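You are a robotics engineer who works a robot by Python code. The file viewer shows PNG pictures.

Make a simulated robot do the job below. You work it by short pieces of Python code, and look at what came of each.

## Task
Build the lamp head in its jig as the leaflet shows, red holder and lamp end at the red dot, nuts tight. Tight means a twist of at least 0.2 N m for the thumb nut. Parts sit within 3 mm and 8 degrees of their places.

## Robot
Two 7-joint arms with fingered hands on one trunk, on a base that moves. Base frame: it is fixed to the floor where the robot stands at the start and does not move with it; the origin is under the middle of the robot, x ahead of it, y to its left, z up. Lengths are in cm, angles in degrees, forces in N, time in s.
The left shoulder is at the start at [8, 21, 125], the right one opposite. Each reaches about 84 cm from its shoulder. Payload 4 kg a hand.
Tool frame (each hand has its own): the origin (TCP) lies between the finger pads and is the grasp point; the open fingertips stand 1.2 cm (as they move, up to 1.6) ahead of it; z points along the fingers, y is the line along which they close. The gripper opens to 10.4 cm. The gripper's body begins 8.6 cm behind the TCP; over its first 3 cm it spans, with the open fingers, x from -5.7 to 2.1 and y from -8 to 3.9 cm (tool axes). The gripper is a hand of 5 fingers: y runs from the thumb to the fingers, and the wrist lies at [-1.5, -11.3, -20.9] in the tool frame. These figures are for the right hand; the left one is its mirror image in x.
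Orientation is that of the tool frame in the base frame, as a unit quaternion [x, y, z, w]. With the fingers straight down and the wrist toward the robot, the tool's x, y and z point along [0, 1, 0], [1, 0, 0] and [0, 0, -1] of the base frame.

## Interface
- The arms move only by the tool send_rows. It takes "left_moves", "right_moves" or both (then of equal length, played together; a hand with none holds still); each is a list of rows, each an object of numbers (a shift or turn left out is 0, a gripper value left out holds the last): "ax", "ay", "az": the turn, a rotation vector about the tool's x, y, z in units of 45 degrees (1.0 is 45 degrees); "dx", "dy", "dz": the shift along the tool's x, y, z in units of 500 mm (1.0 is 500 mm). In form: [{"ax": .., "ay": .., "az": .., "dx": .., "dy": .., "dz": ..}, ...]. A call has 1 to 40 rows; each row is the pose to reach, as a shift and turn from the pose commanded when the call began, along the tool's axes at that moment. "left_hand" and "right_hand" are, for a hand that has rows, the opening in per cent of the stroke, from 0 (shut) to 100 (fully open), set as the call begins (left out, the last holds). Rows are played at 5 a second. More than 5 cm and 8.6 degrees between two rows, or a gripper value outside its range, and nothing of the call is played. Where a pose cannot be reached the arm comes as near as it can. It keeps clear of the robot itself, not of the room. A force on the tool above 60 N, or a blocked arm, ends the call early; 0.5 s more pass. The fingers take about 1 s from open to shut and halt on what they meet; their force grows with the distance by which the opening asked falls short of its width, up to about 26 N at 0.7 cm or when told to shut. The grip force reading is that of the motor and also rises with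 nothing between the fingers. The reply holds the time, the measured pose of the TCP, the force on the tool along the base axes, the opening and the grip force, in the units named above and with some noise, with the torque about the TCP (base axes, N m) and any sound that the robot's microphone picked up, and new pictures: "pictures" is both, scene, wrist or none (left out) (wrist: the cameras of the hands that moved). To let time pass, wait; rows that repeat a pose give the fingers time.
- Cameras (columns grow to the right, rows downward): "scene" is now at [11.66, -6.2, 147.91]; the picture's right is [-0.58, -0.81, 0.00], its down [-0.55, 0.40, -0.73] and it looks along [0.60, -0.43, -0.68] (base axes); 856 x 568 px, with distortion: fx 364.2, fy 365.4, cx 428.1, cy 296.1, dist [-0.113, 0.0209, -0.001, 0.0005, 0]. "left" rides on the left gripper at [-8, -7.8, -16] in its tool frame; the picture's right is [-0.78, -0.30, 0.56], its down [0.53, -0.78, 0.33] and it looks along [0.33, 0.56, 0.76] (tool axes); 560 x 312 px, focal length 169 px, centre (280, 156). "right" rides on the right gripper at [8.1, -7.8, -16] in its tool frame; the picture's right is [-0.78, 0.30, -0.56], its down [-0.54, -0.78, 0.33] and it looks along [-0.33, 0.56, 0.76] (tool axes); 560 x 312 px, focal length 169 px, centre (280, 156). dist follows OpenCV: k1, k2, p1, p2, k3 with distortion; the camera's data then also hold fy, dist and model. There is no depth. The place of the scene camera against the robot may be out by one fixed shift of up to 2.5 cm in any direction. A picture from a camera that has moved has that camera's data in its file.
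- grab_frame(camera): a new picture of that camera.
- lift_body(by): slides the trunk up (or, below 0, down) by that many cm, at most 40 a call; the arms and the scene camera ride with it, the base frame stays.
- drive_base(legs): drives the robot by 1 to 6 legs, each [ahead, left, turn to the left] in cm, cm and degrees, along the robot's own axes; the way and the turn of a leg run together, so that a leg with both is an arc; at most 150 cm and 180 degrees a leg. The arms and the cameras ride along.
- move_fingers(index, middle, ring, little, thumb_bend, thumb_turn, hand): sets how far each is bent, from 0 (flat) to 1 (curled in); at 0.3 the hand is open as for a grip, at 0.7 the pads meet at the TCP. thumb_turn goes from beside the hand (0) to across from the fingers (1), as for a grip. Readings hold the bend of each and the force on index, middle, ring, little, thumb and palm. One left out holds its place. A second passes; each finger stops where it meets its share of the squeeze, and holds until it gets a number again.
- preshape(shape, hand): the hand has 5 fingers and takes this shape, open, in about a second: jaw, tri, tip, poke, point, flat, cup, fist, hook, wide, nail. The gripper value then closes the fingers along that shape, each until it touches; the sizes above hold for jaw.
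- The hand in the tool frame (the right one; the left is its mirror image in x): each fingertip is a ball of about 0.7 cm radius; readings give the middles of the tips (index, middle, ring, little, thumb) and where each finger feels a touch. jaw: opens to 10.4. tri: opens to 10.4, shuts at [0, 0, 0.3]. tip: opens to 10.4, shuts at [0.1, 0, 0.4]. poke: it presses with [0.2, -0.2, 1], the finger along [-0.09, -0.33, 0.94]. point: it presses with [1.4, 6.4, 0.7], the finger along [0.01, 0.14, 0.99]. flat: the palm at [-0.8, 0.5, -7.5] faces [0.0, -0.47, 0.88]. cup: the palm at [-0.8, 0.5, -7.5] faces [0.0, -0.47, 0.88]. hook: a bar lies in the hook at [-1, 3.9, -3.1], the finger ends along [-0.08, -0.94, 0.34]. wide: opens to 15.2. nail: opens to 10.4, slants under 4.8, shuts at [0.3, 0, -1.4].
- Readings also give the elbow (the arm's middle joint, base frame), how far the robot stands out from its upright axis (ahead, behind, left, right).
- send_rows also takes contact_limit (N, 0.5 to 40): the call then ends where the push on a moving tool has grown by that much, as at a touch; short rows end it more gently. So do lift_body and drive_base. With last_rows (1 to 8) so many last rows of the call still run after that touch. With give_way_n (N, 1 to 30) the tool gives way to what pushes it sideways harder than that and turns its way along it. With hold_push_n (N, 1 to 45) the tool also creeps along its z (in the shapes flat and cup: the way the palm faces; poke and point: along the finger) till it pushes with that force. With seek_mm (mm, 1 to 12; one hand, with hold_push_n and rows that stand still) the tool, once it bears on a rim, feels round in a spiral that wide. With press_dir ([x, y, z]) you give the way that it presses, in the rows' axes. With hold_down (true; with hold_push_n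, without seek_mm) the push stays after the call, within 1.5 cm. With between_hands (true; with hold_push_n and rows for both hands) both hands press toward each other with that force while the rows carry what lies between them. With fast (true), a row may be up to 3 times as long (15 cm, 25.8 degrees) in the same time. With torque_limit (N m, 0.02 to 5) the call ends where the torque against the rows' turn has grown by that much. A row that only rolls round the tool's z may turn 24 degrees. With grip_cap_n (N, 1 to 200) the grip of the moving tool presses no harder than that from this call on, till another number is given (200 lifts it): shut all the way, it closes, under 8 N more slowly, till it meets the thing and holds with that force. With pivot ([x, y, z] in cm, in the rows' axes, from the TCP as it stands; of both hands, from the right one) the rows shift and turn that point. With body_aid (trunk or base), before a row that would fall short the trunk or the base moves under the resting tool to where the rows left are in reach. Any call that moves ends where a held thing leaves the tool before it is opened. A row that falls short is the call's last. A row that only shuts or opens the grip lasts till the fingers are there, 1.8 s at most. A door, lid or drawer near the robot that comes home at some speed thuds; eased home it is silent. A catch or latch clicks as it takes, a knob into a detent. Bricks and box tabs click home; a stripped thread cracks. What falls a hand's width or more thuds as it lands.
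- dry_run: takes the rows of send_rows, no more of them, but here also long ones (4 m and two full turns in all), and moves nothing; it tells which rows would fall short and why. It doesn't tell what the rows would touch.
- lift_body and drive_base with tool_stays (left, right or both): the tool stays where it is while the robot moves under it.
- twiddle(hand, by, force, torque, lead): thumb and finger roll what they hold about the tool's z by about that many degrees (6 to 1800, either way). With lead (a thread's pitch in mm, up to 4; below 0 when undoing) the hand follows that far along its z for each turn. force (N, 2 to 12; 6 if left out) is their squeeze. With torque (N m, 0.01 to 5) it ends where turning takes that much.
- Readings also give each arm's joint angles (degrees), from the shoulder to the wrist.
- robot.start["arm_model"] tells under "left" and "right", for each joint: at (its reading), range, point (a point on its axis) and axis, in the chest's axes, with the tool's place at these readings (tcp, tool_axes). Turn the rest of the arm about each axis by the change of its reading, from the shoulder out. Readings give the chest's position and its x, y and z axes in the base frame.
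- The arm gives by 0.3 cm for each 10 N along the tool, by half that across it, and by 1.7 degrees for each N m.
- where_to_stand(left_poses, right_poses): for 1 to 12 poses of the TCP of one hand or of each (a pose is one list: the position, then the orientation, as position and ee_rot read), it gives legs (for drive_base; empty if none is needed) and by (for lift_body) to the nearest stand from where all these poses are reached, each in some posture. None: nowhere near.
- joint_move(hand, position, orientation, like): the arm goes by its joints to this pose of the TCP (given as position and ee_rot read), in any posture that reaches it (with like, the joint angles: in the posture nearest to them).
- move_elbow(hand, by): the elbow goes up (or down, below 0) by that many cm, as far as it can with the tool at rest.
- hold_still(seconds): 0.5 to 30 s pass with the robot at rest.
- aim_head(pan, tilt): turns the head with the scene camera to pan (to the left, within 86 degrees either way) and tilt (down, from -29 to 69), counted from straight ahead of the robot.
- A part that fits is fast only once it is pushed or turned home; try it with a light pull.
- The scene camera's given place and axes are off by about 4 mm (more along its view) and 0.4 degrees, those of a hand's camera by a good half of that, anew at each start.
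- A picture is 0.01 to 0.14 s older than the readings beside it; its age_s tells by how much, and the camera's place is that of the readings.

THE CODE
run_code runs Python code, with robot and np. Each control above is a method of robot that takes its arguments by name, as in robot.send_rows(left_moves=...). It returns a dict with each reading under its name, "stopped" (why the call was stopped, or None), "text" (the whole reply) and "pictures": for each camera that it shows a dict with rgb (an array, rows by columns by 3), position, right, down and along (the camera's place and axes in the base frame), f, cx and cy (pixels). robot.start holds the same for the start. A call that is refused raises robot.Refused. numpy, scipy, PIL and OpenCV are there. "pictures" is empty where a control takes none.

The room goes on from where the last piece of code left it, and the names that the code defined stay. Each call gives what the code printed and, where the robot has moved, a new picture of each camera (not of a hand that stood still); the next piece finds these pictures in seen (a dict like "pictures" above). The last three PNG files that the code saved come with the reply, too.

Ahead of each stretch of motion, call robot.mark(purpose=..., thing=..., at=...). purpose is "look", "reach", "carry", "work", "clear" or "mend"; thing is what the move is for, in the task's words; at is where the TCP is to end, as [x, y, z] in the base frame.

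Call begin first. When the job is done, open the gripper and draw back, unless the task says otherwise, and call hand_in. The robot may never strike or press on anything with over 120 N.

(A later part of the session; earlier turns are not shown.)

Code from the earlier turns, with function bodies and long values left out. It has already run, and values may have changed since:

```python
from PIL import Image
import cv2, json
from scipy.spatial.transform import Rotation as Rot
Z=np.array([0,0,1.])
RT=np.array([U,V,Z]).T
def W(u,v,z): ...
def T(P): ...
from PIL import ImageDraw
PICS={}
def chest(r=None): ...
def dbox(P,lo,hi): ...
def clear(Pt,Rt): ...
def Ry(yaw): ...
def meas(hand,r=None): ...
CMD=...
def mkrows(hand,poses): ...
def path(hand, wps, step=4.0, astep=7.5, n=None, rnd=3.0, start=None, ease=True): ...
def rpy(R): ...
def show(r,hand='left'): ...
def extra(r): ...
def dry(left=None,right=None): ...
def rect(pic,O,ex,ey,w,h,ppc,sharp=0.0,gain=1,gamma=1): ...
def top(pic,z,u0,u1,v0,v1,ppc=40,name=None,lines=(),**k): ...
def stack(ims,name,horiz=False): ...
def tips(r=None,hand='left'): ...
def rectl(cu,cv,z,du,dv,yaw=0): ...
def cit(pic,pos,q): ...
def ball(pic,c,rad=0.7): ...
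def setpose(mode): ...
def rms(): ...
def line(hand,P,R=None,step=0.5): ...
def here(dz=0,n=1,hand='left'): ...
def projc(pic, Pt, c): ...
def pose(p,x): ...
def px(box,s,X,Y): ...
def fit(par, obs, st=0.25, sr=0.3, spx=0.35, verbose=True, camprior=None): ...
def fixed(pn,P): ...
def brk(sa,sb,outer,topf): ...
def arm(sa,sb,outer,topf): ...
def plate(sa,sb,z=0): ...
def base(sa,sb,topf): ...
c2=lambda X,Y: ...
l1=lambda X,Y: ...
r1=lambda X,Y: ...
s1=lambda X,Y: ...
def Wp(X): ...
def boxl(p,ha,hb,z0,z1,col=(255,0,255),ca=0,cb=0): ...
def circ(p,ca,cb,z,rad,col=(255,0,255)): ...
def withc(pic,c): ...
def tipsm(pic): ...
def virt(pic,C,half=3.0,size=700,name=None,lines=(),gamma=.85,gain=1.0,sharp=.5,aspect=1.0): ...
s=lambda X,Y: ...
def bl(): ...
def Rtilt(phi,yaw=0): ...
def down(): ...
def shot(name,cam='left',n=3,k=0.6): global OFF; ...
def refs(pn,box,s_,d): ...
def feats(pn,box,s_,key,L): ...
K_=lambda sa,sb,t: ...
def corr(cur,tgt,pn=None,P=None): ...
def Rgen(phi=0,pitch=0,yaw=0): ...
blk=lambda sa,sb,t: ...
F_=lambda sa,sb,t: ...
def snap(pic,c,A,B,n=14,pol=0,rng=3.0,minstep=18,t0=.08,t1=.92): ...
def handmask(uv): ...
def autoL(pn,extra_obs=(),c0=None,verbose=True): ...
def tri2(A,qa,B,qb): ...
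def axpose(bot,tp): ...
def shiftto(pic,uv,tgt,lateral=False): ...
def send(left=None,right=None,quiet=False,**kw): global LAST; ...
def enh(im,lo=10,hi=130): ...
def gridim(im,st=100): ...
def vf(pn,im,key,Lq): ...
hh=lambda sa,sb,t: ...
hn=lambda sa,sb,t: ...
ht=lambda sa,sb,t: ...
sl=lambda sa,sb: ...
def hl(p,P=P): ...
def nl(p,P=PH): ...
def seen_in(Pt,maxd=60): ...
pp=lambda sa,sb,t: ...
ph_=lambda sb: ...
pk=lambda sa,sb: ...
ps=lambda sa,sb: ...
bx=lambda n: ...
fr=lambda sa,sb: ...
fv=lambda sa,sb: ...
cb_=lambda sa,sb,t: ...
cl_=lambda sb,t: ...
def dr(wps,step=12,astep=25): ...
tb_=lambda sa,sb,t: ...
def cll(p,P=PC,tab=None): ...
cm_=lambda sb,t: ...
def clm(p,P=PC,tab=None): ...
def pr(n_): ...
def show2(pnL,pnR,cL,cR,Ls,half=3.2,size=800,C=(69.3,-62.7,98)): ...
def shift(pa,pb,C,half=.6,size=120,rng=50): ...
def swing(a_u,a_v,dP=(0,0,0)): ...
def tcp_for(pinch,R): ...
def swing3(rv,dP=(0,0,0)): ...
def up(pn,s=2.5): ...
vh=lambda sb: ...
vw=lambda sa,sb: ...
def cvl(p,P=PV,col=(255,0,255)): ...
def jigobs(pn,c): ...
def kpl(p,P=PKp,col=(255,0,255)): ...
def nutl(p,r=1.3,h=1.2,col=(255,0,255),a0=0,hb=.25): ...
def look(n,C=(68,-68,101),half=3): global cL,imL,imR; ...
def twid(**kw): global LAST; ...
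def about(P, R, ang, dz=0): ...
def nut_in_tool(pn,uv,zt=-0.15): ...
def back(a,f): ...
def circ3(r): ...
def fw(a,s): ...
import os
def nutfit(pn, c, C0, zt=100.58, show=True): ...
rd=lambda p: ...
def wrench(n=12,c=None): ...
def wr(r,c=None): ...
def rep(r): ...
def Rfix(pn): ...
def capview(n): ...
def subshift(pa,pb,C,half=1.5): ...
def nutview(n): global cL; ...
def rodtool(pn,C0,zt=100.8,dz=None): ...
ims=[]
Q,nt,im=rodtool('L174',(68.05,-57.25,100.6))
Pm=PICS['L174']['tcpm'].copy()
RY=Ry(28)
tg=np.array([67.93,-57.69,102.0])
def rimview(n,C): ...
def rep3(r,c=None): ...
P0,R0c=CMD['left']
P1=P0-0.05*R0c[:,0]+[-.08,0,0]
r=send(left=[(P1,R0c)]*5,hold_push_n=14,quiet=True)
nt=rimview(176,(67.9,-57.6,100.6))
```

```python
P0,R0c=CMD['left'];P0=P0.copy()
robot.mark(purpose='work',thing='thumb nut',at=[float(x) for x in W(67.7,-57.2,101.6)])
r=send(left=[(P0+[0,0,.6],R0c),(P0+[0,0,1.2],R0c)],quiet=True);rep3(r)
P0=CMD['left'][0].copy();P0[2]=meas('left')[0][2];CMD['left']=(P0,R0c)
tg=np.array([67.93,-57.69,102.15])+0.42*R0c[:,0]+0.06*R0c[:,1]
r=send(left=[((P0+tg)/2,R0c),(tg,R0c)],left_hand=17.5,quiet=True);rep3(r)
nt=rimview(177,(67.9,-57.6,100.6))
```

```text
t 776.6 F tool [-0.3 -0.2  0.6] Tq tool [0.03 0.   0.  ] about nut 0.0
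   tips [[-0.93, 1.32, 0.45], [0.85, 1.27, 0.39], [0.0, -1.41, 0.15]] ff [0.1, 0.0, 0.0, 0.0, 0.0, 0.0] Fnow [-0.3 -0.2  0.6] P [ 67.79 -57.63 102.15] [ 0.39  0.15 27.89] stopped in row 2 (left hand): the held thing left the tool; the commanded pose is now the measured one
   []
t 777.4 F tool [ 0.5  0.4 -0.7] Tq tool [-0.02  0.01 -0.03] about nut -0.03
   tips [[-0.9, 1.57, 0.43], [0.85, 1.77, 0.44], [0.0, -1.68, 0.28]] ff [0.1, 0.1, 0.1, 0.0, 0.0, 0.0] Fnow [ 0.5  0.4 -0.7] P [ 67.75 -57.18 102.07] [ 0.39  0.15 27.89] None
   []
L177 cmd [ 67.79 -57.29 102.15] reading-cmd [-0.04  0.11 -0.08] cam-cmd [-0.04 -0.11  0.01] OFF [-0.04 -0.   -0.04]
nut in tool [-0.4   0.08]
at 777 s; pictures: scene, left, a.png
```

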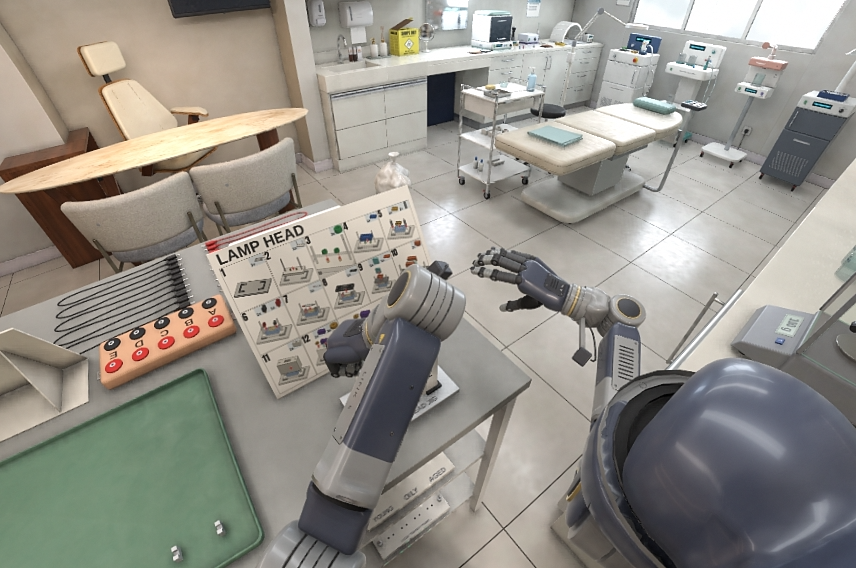

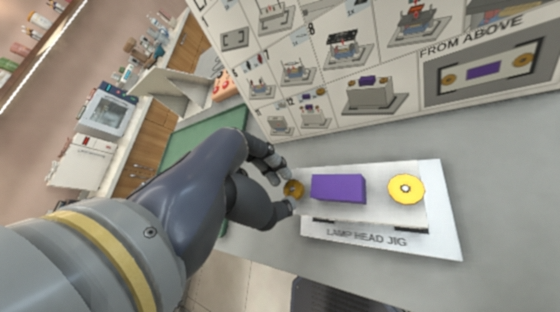

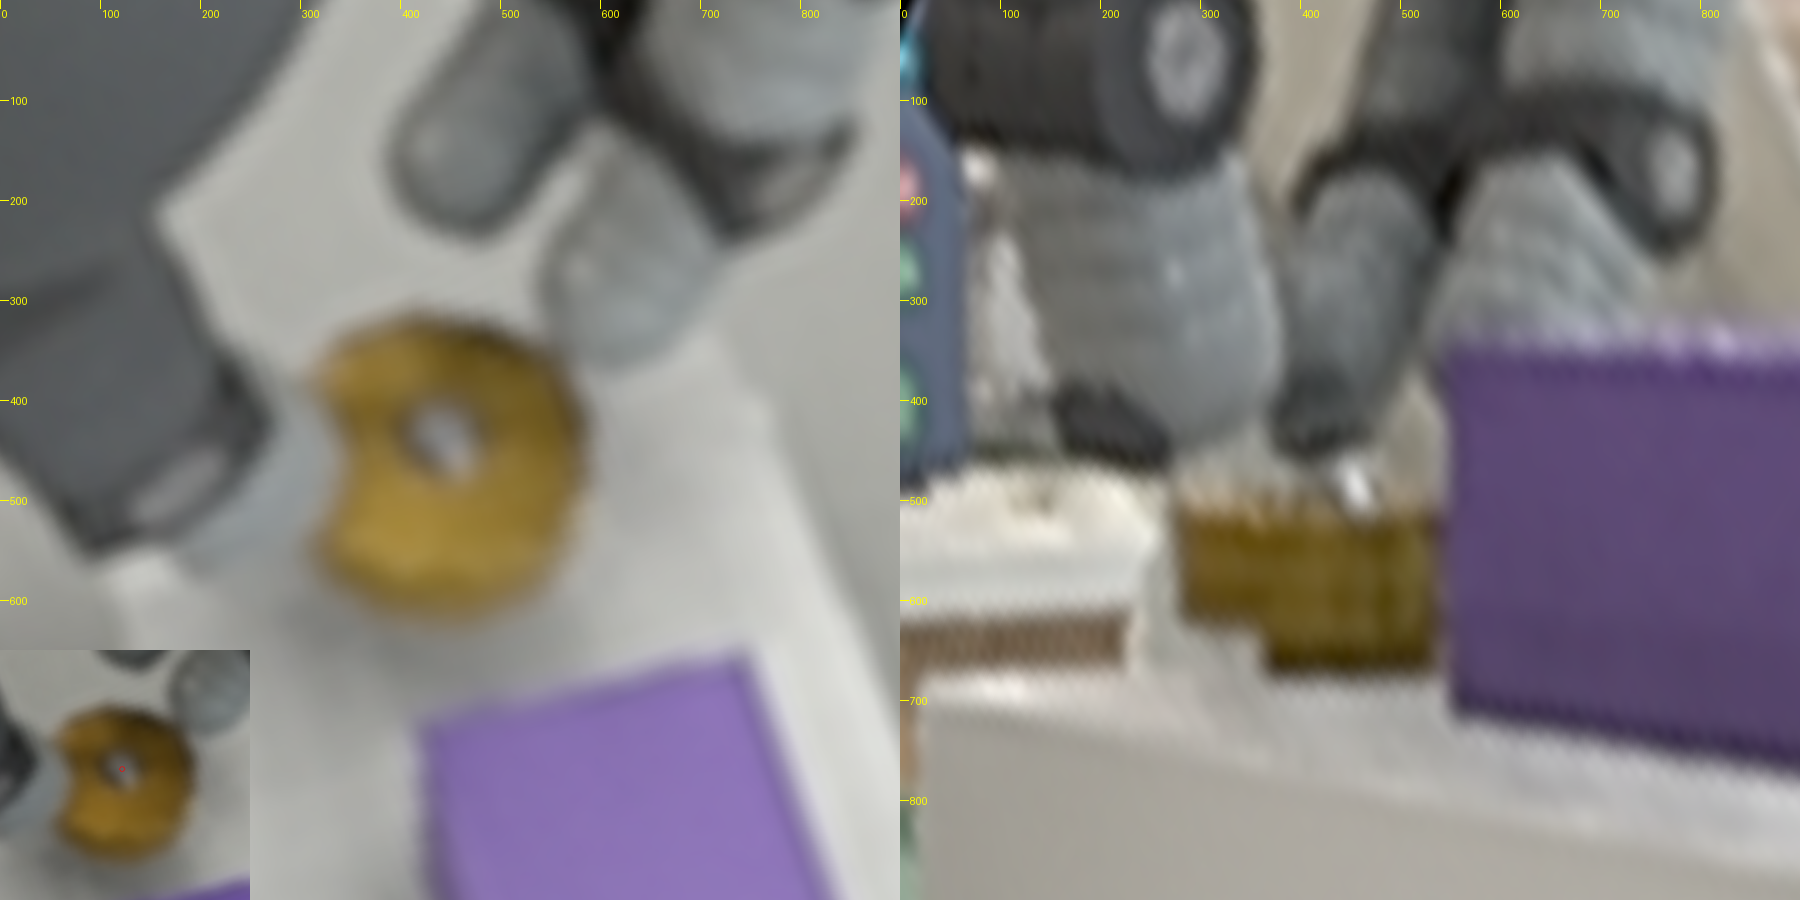

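```python
P0,R0c=CMD['left'];P1=P0+0.05*R0c[:,0]+0.05*R0c[:,1]
r=send(left=[(P1,R0c)]*6,hold_push_n=14,quiet=True);rep3(r)
nt=rimview(178,(67.9,-57.6,100.6))
```

```text
t 779.1 F tool [ 0.8 -1.1 -7.4] Tq tool [ 0.15 -0.02 -0.02] about nut -0.02
   tips [[-0.88, 1.69, 0.41], [0.93, 1.44, 0.29], [0.03, -1.7, 0.38]] ff [5.9, 0.5, 0.0, 0.0, 14.1, 0.1] Fnow [  2.7  -2.4 -13.3] P [ 67.87 -57.18 100.69] [-0.07 -0.09 27.89] None
   ['left_touch: [[-0.76, 1.47, 0.78], [0.52, 0.88, 0.28], -, -, [-0.26, -1.6, 0.78]]']
L178 cmd [ 67.81 -57.22 100.73] reading-cmd [ 0.06  0.04 -0.04] cam-cmd [ 0.05 -0.08 -0.04] OFF [ 0.05 -0.02 -0.04]
nut in tool [-0.39  0.03]
at 779 s; pictures: scene, left, a.png
```

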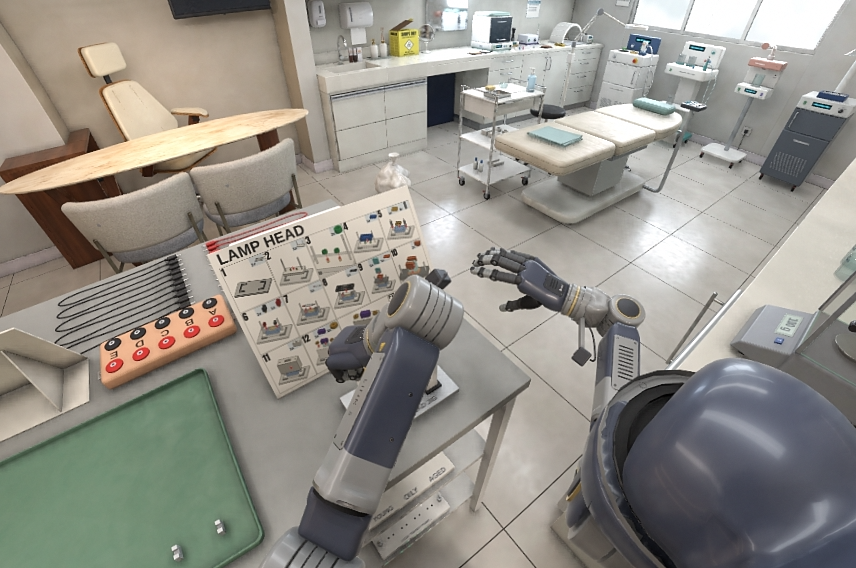

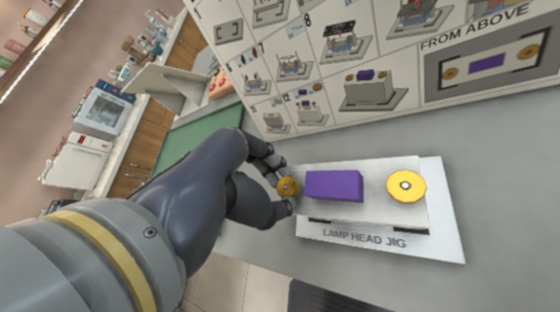

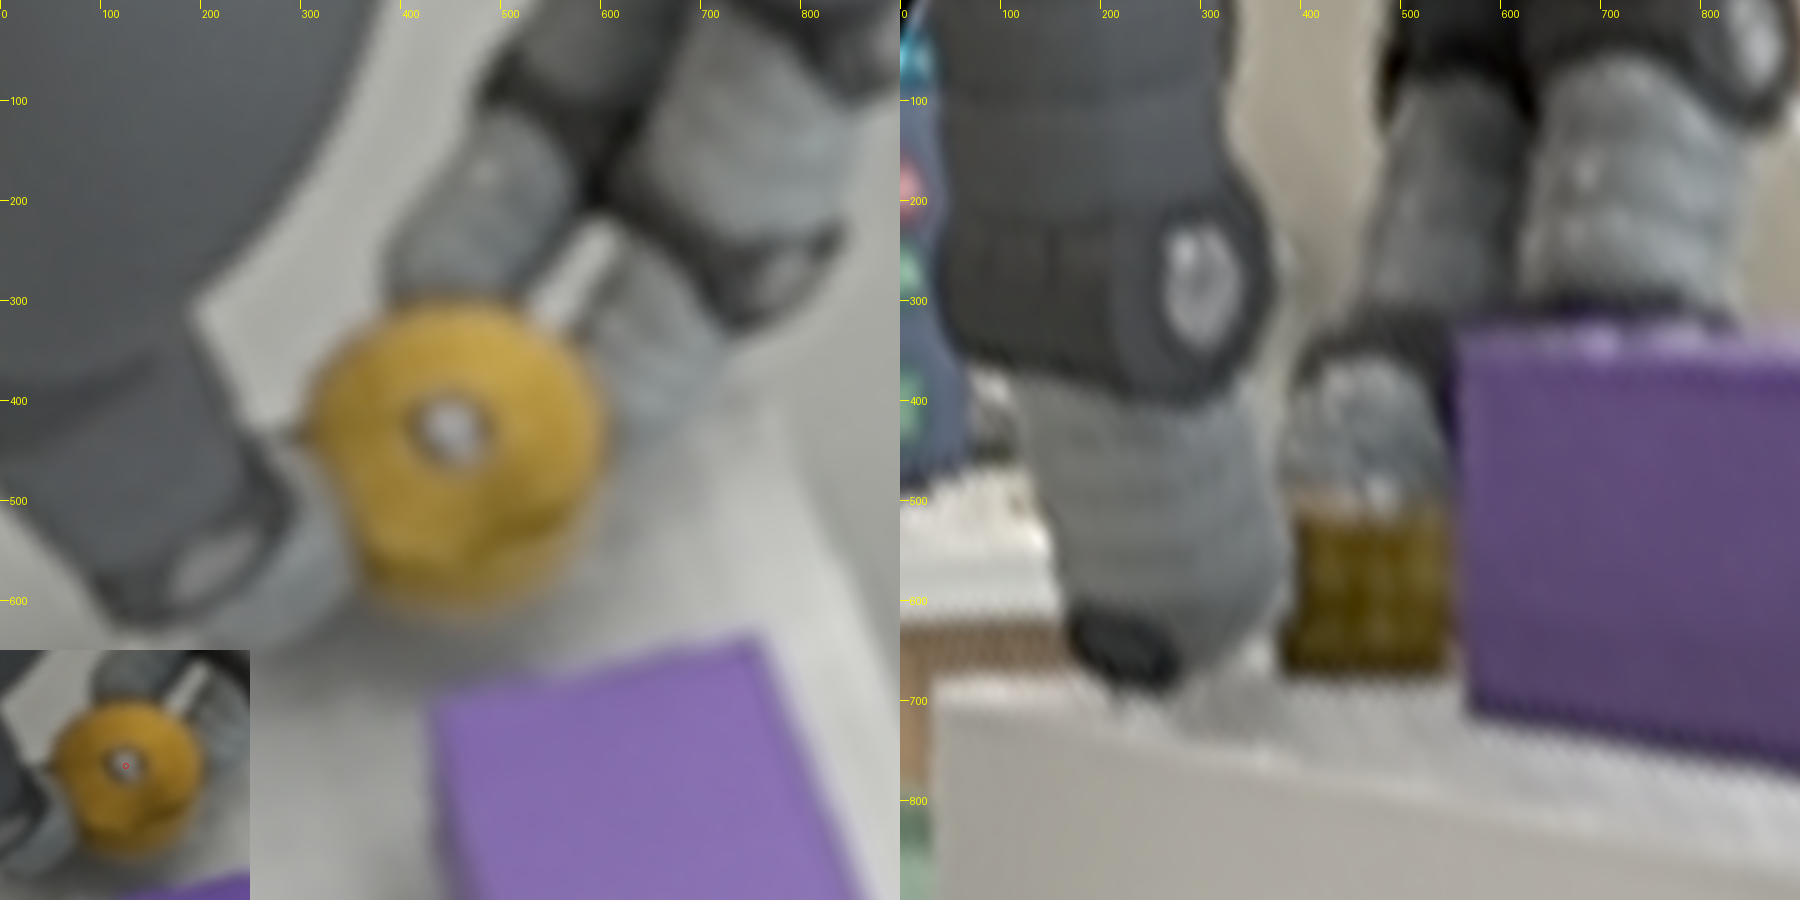

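```python
P0,R0c=CMD['left'];P0=P0.copy()
robot.mark(purpose='mend',thing='thumb nut',at=[float(x) for x in W(67.6,-57.3,101.05)])
r=send(left=[(P0+[0,0,.5],R0c),(P0+[0,0,.95],R0c)],quiet=True);rep3(r)
P0=CMD['left'][0].copy();P0[2]=meas('left')[0][2]-max(0,r['left_ft_force'][2])/14;CMD['left']=(P0,R0c)
tg=np.r_[P0[:2],101.08]-0.1*R0c[:,1]
r=send(left=[(P0+[0,0,.05],R0c),(tg,R0c)],left_hand=30,grip_cap_n=200,quiet=True);rep3(r)
nt=rimview(179,(67.9,-57.6,100.6))
```

```text
t 780.7 F tool [ 0.1 -0.8 -0.4] Tq tool [0.02 0.   0.  ] about nut 0.0
   tips [[-0.88, 1.69, 0.41], [0.93, 1.44, 0.29], [0.02, -1.82, 0.37]] ff [1.7, 0.1, 0.1, 0.0, 3.0, 0.1] Fnow [ 0.1 -0.8 -0.4] P [ 67.85 -57.15 100.98] [ 0.39  0.15 27.89] None
   ['left_touch: [[-0.85, 1.08, 0.39], -, -, -, [-0.14, -1.13, 0.31]]']
t 782.9 F tool [-0.   0.1 -0.3] Tq tool [ 0.01 -0.02 -0.02] about nut -0.02
   tips [[-0.93, 2.14, 0.4], [0.89, 2.2, 0.38], [0.11, -2.32, 0.34]] ff [0.0, 0.0, 0.0, 0.1, 0.1, 0.0] Fnow [-0.   0.1 -0.3] P [ 67.75 -57.24 101.09] [ 0.46  0.25 27.97] None
   []
L179 cmd [ 67.72 -57.27 101.08] reading-cmd [0.03 0.03 0.01] cam-cmd [ 0.03 -0.19 -0.03] OFF [ 0.03 -0.08 -0.01]
nut in tool [-0.4   0.04]
at 783 s; pictures: scene, left, a.png
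```

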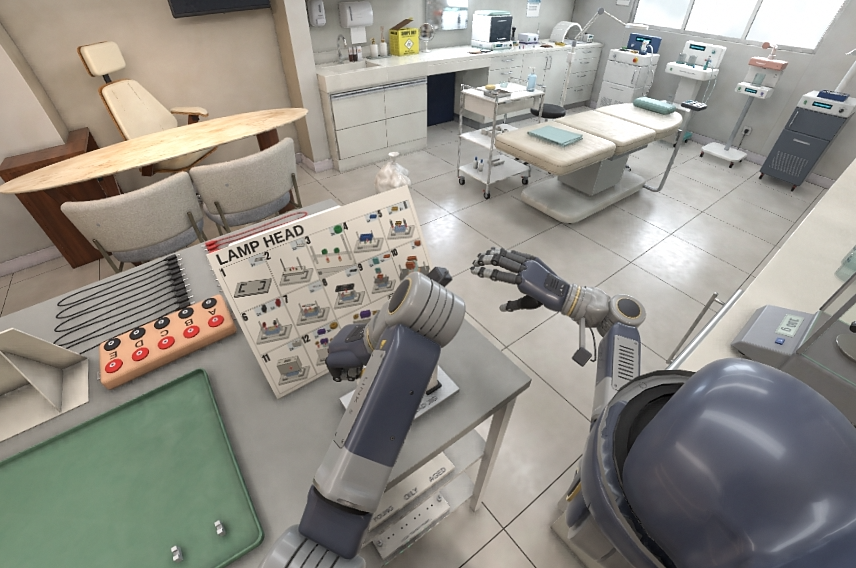

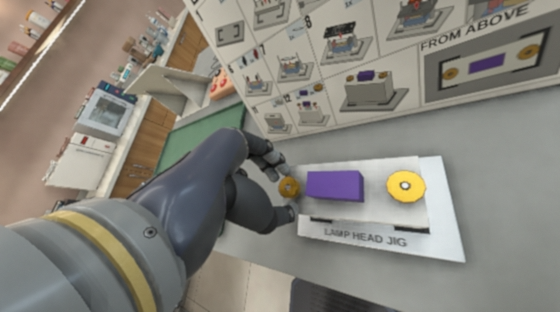

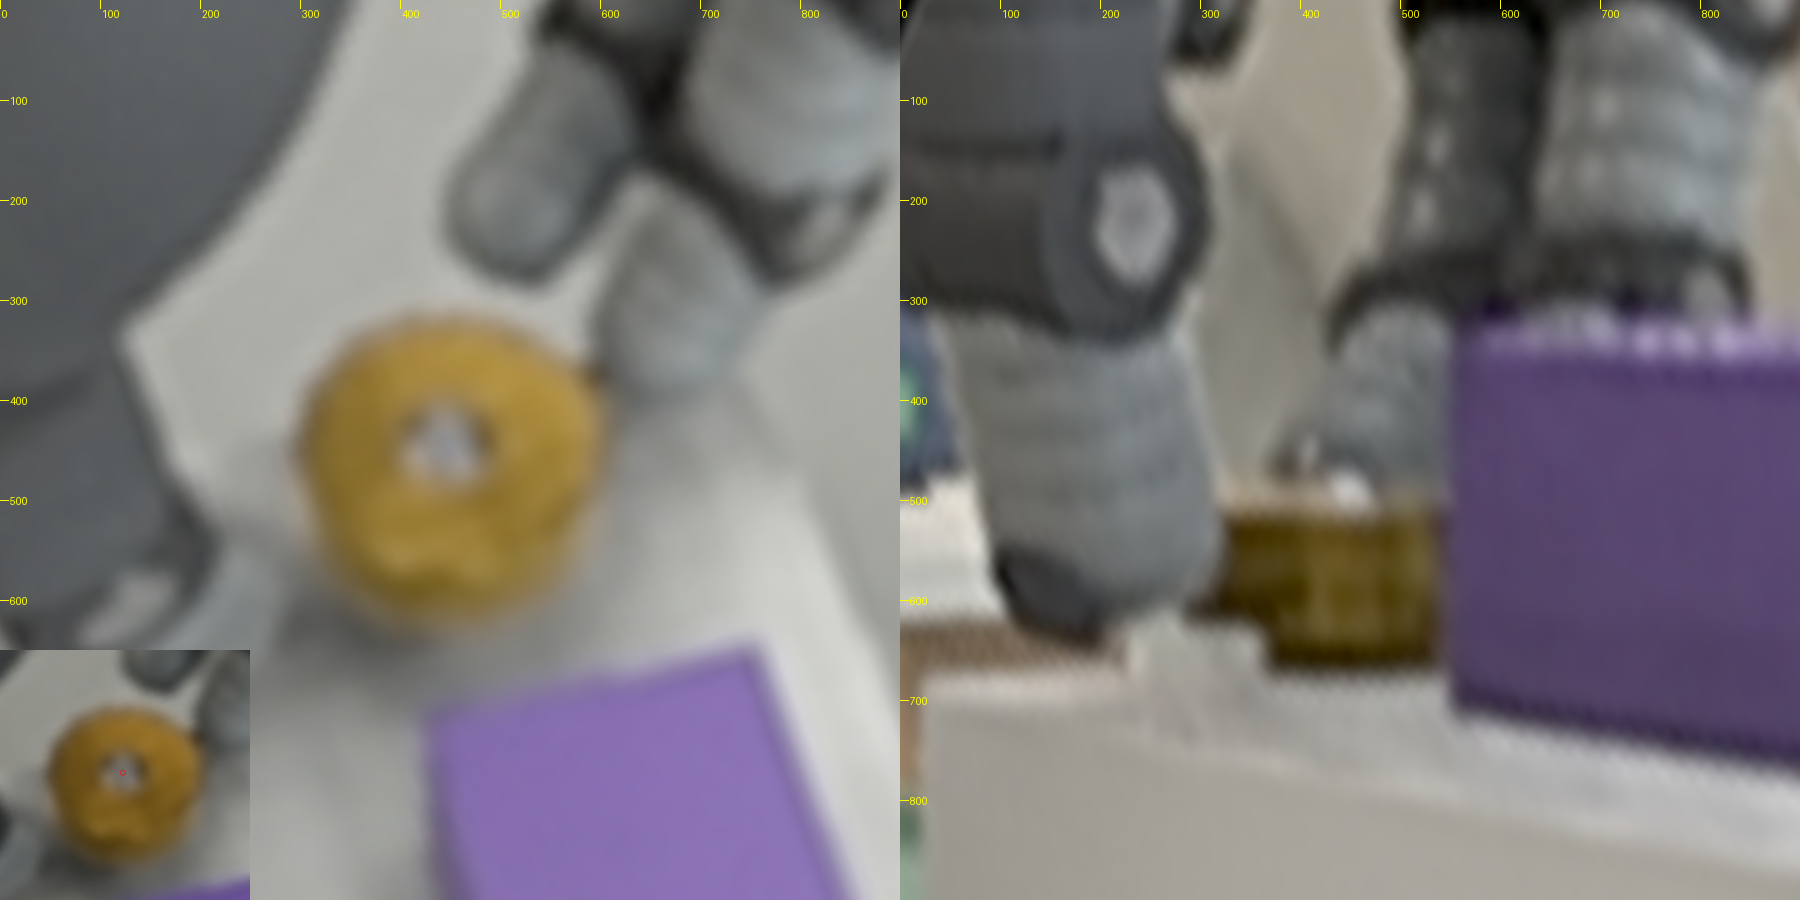

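```python
P0,R0c=CMD['left'];tg=P0+0.12*R0c[:,0]-0.12*R0c[:,1]+[0,0,-.06]
robot.mark(purpose='work',thing='thumb nut',at=[float(x) for x in W(*tg)])
r=send(left=[(tg,R0c)],quiet=True)
r=LAST=robot.move_fingers(hand='left',index=0.85,thumb_bend=0.85);Ft,q=rep(r)
if min(r['left_finger forces'][0],r['left_finger forces'][4])>9 and np.hypot(*Ft[:2])<3:
    AX=np.array([-0.55,0.75,0]);P0,R0c=CMD['left'];P0=P0+R0c[:,1]*np.clip(Ft[1]*0.08,-.2,.2)
    r=send(left=[about(P0,R0c,a) for a in np.arange(1,9)*3.5],torque_limit=0.25,quiet=True);rep(r);print(r['left_touch'])
nt=rimview(180,(67.9,-57.6,100.6))
```

```text
t 784.7 F tool [-1.2 -2.4 -0.6] Tq tool [0.07 0.01 0.04] about nut 0.012
   idx [-0.92  2.6   0.47] thumb [-0.03  0.22 -0.41] mid [0.87 2.36 0.39] ff [13.8, 0.3, 0.0, 0.0, 41.4, 0.0] bend [0.54, 0.58, 0.95, 0.97, 0.66, 1.0] None []
t 788.1 F tool [ 3.4 -5.3 -5.4] Tq tool [ 0.06  0.   -0.19] about nut -0.169
   idx [-0.71  2.7   0.49] thumb [-0.29  0.1  -0.48] mid [0.87 2.36 0.39] ff [16.0, 0.1, 0.0, 0.1, 31.5, 0.0] bend [0.53, 0.58, 0.95, 0.97, 0.67, 1.0] None []
[[-0.73, 2.47, 0.53], None, None, None, [-0.19, -0.04, 0.48]]
L180 cmd [ 67.56 -56.89 101.02] reading-cmd [-0.13  0.01  0.22] cam-cmd [-0.12 -0.12  0.15] OFF [-0.13 -0.05  0.18]
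nut in tool [-0.61  1.21]
at 788 s; pictures: scene, left, a.png
```

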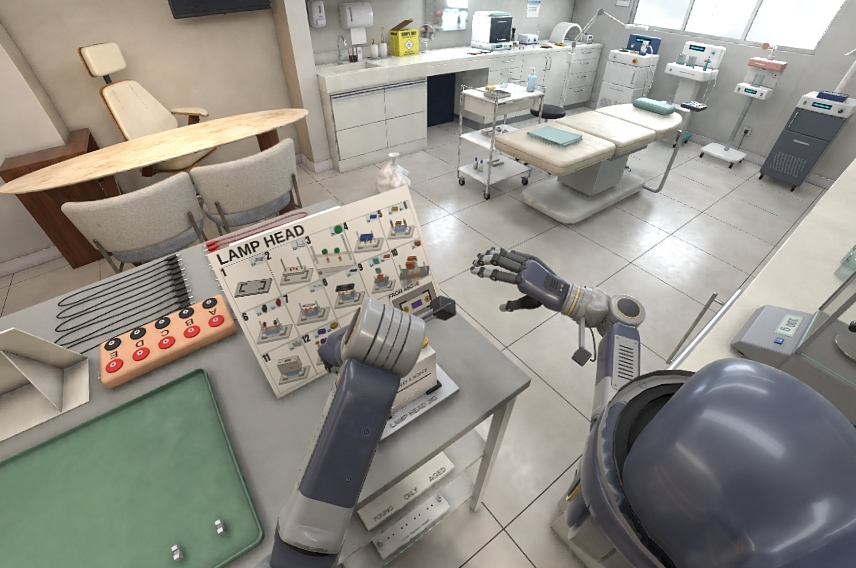

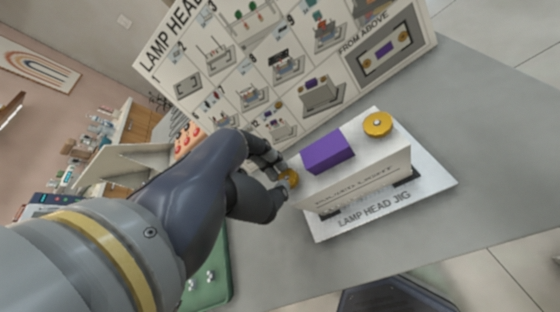

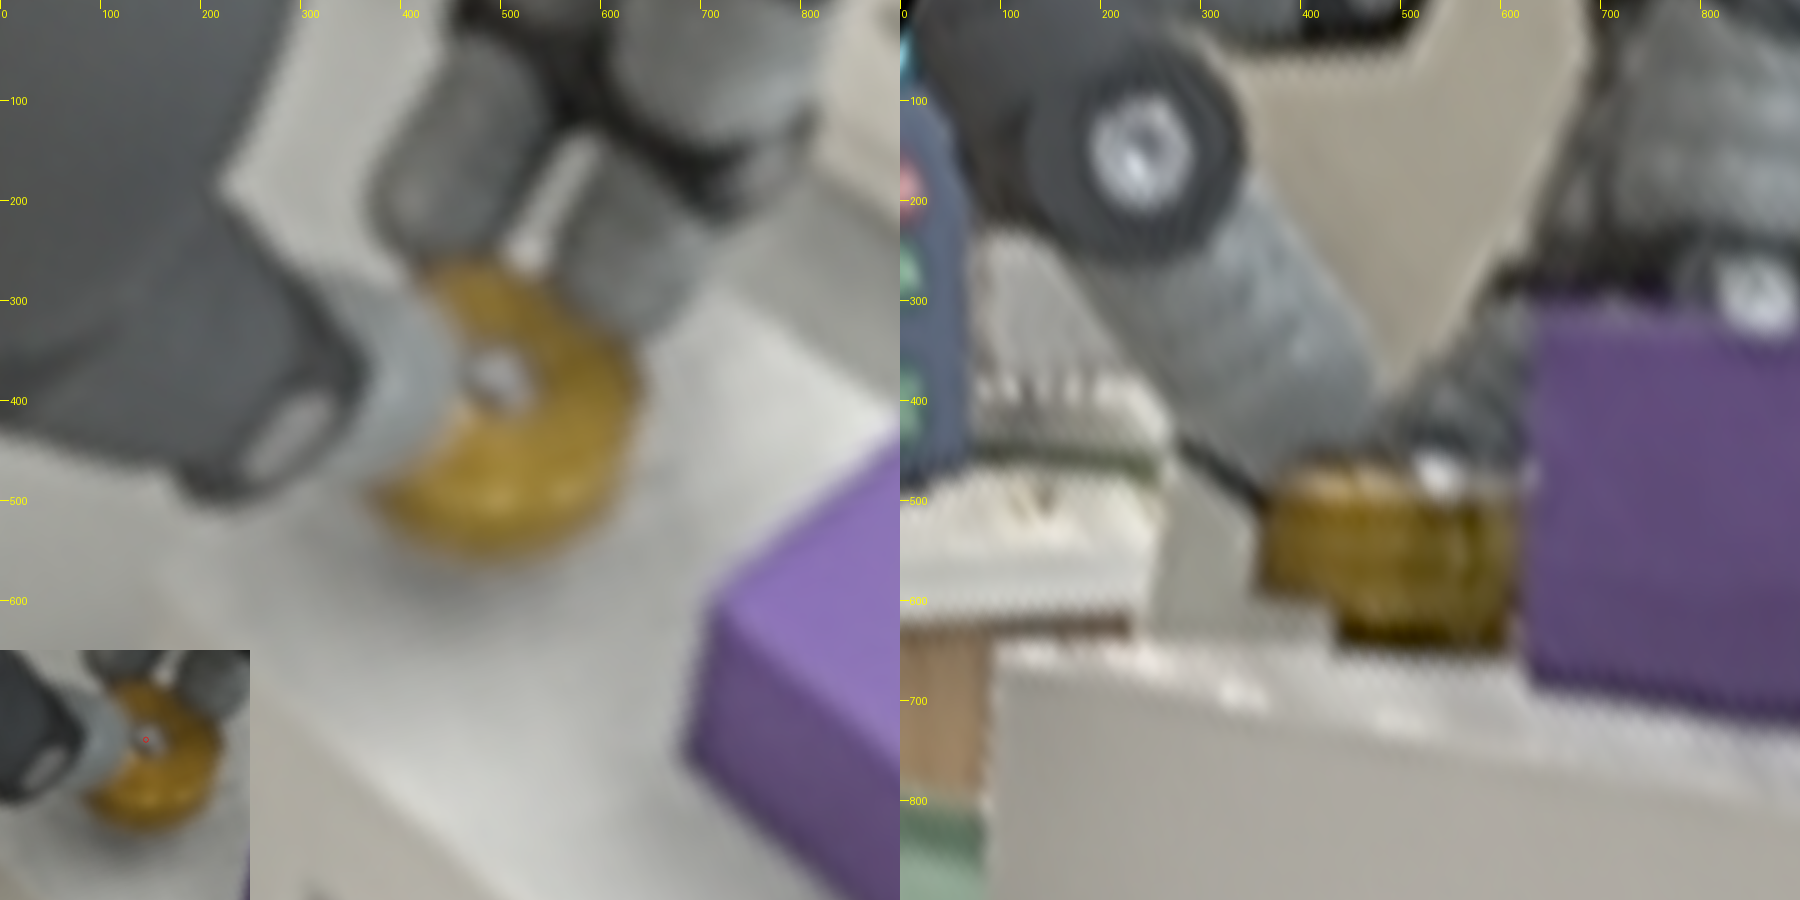

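```python
P0,R0c=CMD['left'];P0=P0.copy();d=-0.85*R0c[:,1]+0.15*R0c[:,0]+[0,0,.15]
robot.mark(purpose='mend',thing='lamp head',at=[float(x) for x in W(*(P0+d))])
r=send(left=[(P0+d*k,R0c) for k in(.3,.65,1)],quiet=True);rep(r)
r=LAST=robot.move_fingers(hand='left',index=0.47,thumb_bend=0.5);rep(r)
nt=rimview(181,(67.9,-57.6,100.6))
for C in [(65.2,-64,96.5),(65.2,-69.4,91.0),(66.8,-65,101.8),(68,-68.2,100.2)]: print(C,subshift('R174','R181',C,half=1.0))
```

```text
t 789.2 F tool [1.6 0.7 0.7] Tq tool [-0.08 -0.01 -0.13] about nut -0.102
   idx [-0.7   2.93  0.5 ] thumb [-0.34  0.14 -0.39] mid [0.87 2.36 0.39] ff [16.9, 0.1, 0.0, 0.0, 18.1, 0.0] bend [0.53, 0.58, 0.95, 0.97, 0.67, 1.0] None []
t 790.3 F tool [ 0.8  0.7 -0. ] Tq tool [-0.02  0.01 -0.03] about nut -0.022
   idx [-0.72  3.49  0.52] thumb [ 0.21 -1.83 -0.13] mid [0.87 2.36 0.39] ff [0.0, 0.7, 0.0, 0.0, 0.0, 0.0] bend [0.48, 0.58, 0.95, 0.97, 0.54, 1.0] None []
L181 cmd [ 66.71 -56.74 101.17] reading-cmd [ 0.15 -0.1   0.02] cam-cmd [ 0.12 -0.07 -0.08] OFF [ 0.13 -0.08 -0.03]
nut in tool [-0.69  1.42]
(65.2, -64, 96.5) ([-0.02199999988079071, -0.02199999988079071], 0.99)
(65.2, -69.4, 91.0) ([-0.041999999433755875, -0.02500000037252903], 0.97)
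(66.8, -65, 101.8) ([-0.004000000189989805, -0.0010000000474974513], 0.92)
(68, -68.2, 100.2) ([-0.04100000113248825, -0.006000000052154064], 0.97)
at 790 s; pictures: scene, left, a.png
```

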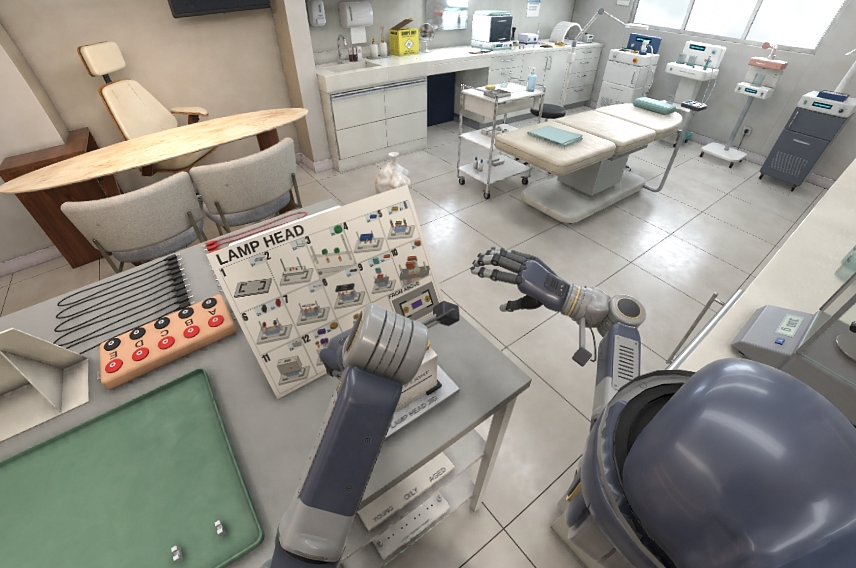

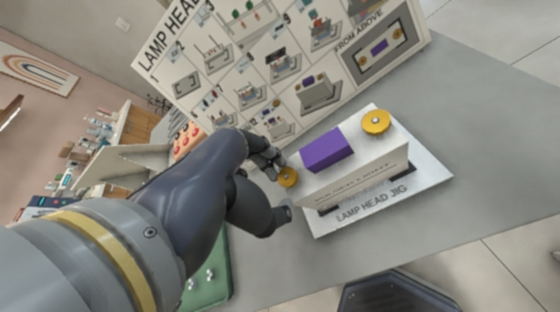

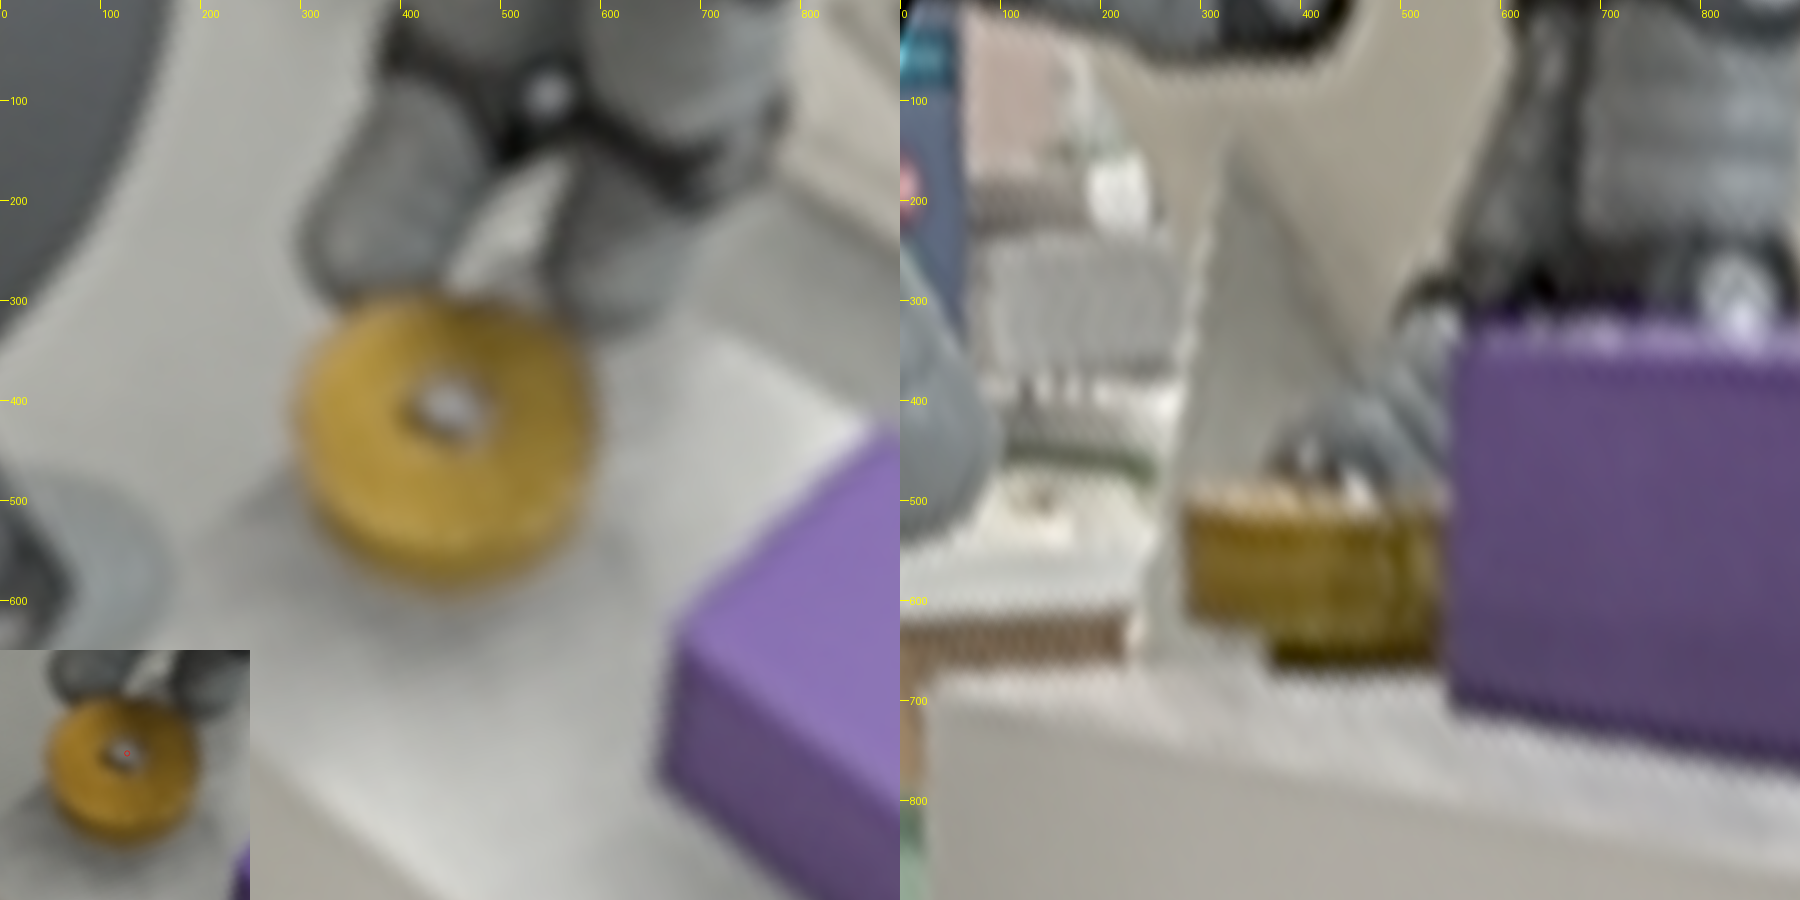

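```python
Pr,Rr=meas('right');print(Pr,Rr.round(2),CMD['right'][0],CMD['right'][1].round(2))
CMD['right']=(Pr,Rr)
print(robot.start['arm_model']['right'] if False else [(j.get('range')) for j in robot.start['arm_model']['right']['joints']] if 'joints' in robot.start['arm_model']['right'] else robot.start['arm_model']['right'])
def pq(P,R): return [float(x) for x in W(*P)]+[float(x) for x in Rot.from_matrix(RT@R).as_quat()]
for ys in([15,-25],[35,0],[0,-40],[55,20]):
    poses=[pq((68,v,100.8),Ry(y)) for v in(-57.3,-68.3) for y in ys]
    print(ys,robot.where_to_stand(right_poses=poses)['text'].replace('\n',' | '))
for y in(40,20,0):
    rows=path('right',[((69,-76,108),None),((68,-68.3,105),Ry(y)),((68,-68.3,100.8),None),((68,-68.3,100.8),Ry(y-40)),((68,-57.3,104),Ry(y)),((68,-57.3,100.8),Ry(y-40))],step=6,astep=12,rnd=0)
    print(y,len(rows),robot.dry_run(right_moves=mkrows('right',rows))['text'][:500])
```

```text
[ 69.55 -85.78 103.26] [[-0.45  0.36  0.82]
 [ 0.86  0.41  0.3 ]
 [-0.23  0.84 -0.49]] [ 69.52 -85.91 103.23] [[-0.45  0.36  0.82]
 [ 0.86  0.41  0.3 ]
 [-0.23  0.84 -0.49]]
{'at': [86.01, 73.96, -27.06, 96.94, 76.5, -115.32, -6.16], 'range': [[-107.0, 107.0], [-66.0, 124.0], [-147.0, 147.0], [2.0, 147.0], [-164.0, 164.0], [-115.0, 115.0], [-172.0, 172.0]], 'point': [[7.7, -20.79, 7.06], [7.72, -20.8, 0.06], [8.32, -29.43, -2.41], [8.8, -49.15, -9.89], [12.95, -48.11, -1.07], [22.28, -50.05, 16.97], [26.51, -50.06, 11.39]], 'axis': [[0.0023, -0.0016, -1.0], [-0.9976, -0.0695, -0.0021], [0.0674, -0.9592, -0.2746], [-0.8806, -0.1866, 0.4356], [0.4575, -0.095, 0.8841], [-0.0854, -0.9944, -0.0627], [0.6045, -0.0017, -0.7966]], 'slides': [False, False, False, False, False, False, False], 'tcp': [33.7, -48.59, -3.92], 'tool_axes': [[-0.0001, 1.0, -0.0022], [1.0,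 0.0001, 0.0034], [0.0034, -0.0022, -1.0]]}
[15, -25] legs: [] | by: 20.0
[35, 0] legs: [] | by: -10.0
[0, -40] legs: [] | by: -10.0
[55, 20] legs: [] | by: -10.0
40 20 right hand would fall short: row 18, 19, 20 (row 18: the arm would meet the other arm; short by 0.9 cm and 12.0 degrees; the last pose is in reach with the trunk moved by -10.0 cm; with body_aid the robot looks for a place from which the rows are in reach)
right fingertips at the last pose, as now bent (base frame): [[50.3, -78.1, 100.6], [49.8, -79.8, 100.5], [49.2, -81.4, 100.9], [48.5, -82.7, 102.8], [39.1, -74.8, 100.7]]
20 20 right hand would fall short: row 16, 17, 18, 19, 20 (row 16: the arm would meet the other arm; short by 1.5 cm and 2.0 degrees; the last pose is in reach with the trunk moved by -15.0 cm; with body_aid the robot looks for a place from which the rows are in reach)
right fingertips at the last pose, as now bent (base frame): [[49.5, -80.0, 100.6], [48.5, -81.4, 100.5], [47.4, -82.7, 100.9], [46.3, -83.7, 102.8], [40.1, -73.0, 100.7]]
0 20 right hand would fall short: row 13, 14, 15, 16, 17, 18, 19, 20 (row 13: the arm would meet the other arm; short by 2.0 cm and 4.0 degrees; the last pose is in reach with the trunk moved by -10.0 cm; with body_aid the robot looks for a place from which the rows are in reach)
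right fingertips at the last pose, as now bent (base frame): [[48.1, -81.5, 100.6], [46.6, -82.4, 100.5], [45.2, -83.3, 100.9], [43.8, -83.8, 102.8], [41.6, -71.7, 100.7]]
at 790 s; pictures: scene
```

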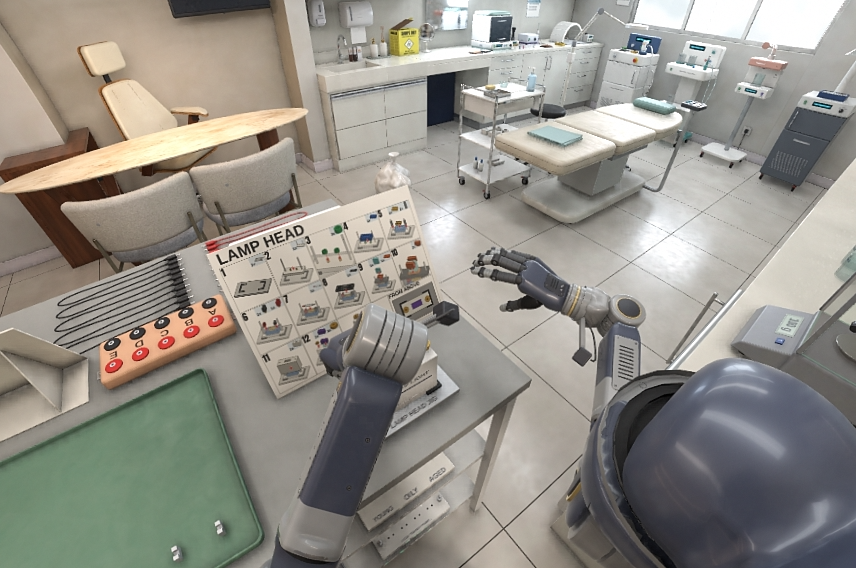

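```python
P0,R0c=CMD['left'];P0=P0.copy()
Hr=np.array([68.0,-68.3,103.0]);RR0=Ry(18)
rr=path('right',[((69,-77,108),None),((68,-68.8,106),RR0),(Hr,None)],step=2.2,astep=7,rnd=2.5);n=len(rr)
rl=path('left',[(P0+[.25,.3,1.0],None),(P0+[.25,.6,5],None),((63,-32,109),Ry(-10))],n=n,rnd=2.5,step=3)
print(n,[round(float(np.linalg.norm(a[0]-b[0])),1) for a,b in zip(rl[1:],rl)],[p.round(1) for p,_ in rl[:3]])
ext=[(np.array([68,-68.3,100.8]),RR0),(np.array([68,-68.3,100.8]),Ry(-5)),(np.array([68,-68.3,100.8]),Ry(-30)),(np.array([68,-63,105]),Ry(0)),(np.array([68,-57.3,100.8]),Ry(20)),(np.array([68,-57.3,100.8]),Ry(-5)),(np.array([68,-57.3,100.8]),Ry(-30))]
print(robot.dry_run(left_moves=mkrows('left',rl+[rl[-1]]*len(ext)),right_moves=mkrows('right',rr+ext))['text'][:600])
```

```text
16 [2.0, 1.9, 2.0, 2.0, 2.0, 2.0, 2.0, 2.0, 2.0, 2.0, 2.0, 2.0, 2.0, 1.5, 0.7] [array([ 66.9, -56.5, 102.1]), array([ 66.9, -56.3, 104.1]), array([ 66.8, -55.4, 105.8])]
every row is in reach
left fingertips at the last pose, as now bent (base frame): [[51.3, -53.8, 108.6], [51.0, -51.8, 108.7], [49.2, -48.9, 114.7], [49.6, -47.9, 115.4], [47.1, -50.4, 109.2]]
right fingertips at the last pose, as now bent (base frame): [[48.8, -80.8, 100.6], [47.6, -82.0, 100.5], [46.3, -83.1, 100.9], [45.0, -83.9, 102.8], [40.8, -72.3, 100.7]]
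at 790 s; pictures: scene
```

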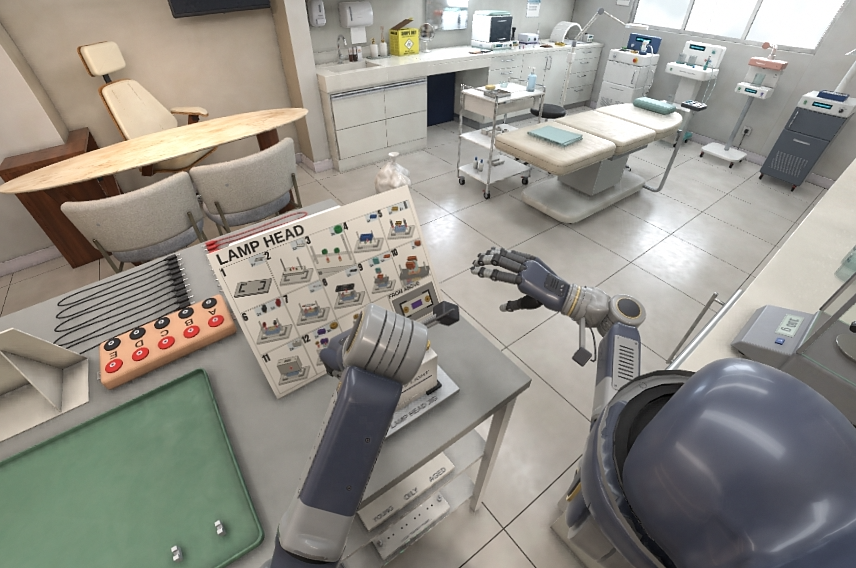

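```python
robot.mark(purpose='reach',thing='thumb nut',at=[float(x) for x in W(68,-68.3,100.8)])
LAST=robot.preshape(shape='tri',hand='right')
r=send(left=rl,right=rr,left_hand=56,right_hand=36)
def wrr(r,c=None):
    Rm=meas('right',r)[1];Ft=Rm.T@RT.T@np.array(r.get('right_mean force',r['right_ft_force']));Fn=Rm.T@RT.T@np.array(r['right_ft_force']);Qt=Rm.T@RT.T@np.array(r['right_ft_torque'])
    t=np.array(r['right_fingertips'])[[0,1,4]];A=2*(t[1:,:2]-t[0,:2]);b=(t[1:,:2]**2).sum(1)-(t[0,:2]**2).sum();c=np.linalg.solve(A,b)
    qn=Qt[2]-(c[0]*Ft[1]-c[1]*Ft[0])/100
    print('t',r['t'],'Fmean',Ft.round(1),'Fnow',Fn.round(1),'Tq',Qt.round(2),'NUT',round(qn,3),'| centre',c.round(2),'r',round(float(np.linalg.norm(t[0,:2]-c)),2),'P',meas('right',r)[0],rpy(Rm),r.get('stopped'))
    print('   tips',t.tolist(),'ff',r['right_finger forces'],'bend',r['right_bend'],[l for l in r['text'].split('\n') if l.startswith(('right_touch','heard'))]);return Ft,qn,c
def rview(n,C):
    shot(f'R{n}','right',8);p=PICS[f'R{n}']
    Q,nt,im=rodtool(f'R{n}',C);print('rod',Q.round(2),'in tool raw',nt.round(2),'less mirrored bias',(nt[:2]-[-.07,-.12]).round(2),'tcp',p['tcpm'].round(2),'cmd',CMD['right'][0].round(2))
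    a=gridim(virt(p,C,half=3.6,size=900,gamma=.7));a.paste(im.resize((250,250)),(0,650))
    b=gridim(virt(p,(68,-62.7,96),half=13,size=900,gamma=.7));stack([a,b],'a.png',True);return nt[:2]-[-.07,-.12]
wrr(r);nt=rview(182,(68,-68.25,100.6))
```

```text
left t 795.0 stop: None | P [ 63.07 -31.97 109.18] rot [  0.26   0.38 -10.04] dCmd [0.07 0.03 0.18] F [ 0.6   0.11 -0.3 ] Tq [0.02 0.02 0.01] w 5.86 gf 0.1 ff [0.1, 0.0, 0.1, 0.0, 0.0, 0.0]
right t 795.0 stop: None | P [ 67.98 -68.38 103.13] rot [ 0.    0.   17.92] dCmd [-0.02 -0.08  0.13] F [ 0.16 -0.15 -0.6 ] Tq [ 0.   -0.01  0.01] w 3.83 gf 0.1 ff [0.0, 0.0, 0.0, 0.0, 0.1, 0.0]
   > left joints allow a turn about the tool's z of: [70.0, -140.0]
   > right joints allow a turn about the tool's z of: [50.0, -180.0]
t 795.0 Fmean [-0.2  0.1  0.6] Fnow [-0.2  0.1  0.6] Tq [-0.01  0.   -0.01] NUT -0.01 | centre [-0.33 -0.03] r 2.72 P [ 67.98 -68.38 103.13] [ 0.    0.   17.92] None
   tips [[0.79, 2.45, 0.39], [-0.91, 2.63, 0.42], [-0.06, -2.73, 0.33]] ff [0.0, 0.0, 0.0, 0.0, 0.1, 0.0] bend [0.56, 0.55, 0.95, 0.96, 0.54, 1.0] []
rod [ 68.11 -68.34 100.8 ] in tool raw [-0.05  0.06  2.29] less mirrored bias [0.02 0.18] tcp [ 68.04 -68.32 103.09] cmd [ 68.  -68.3 103. ]
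at 795 s; pictures: scene, right, left, a.png
```

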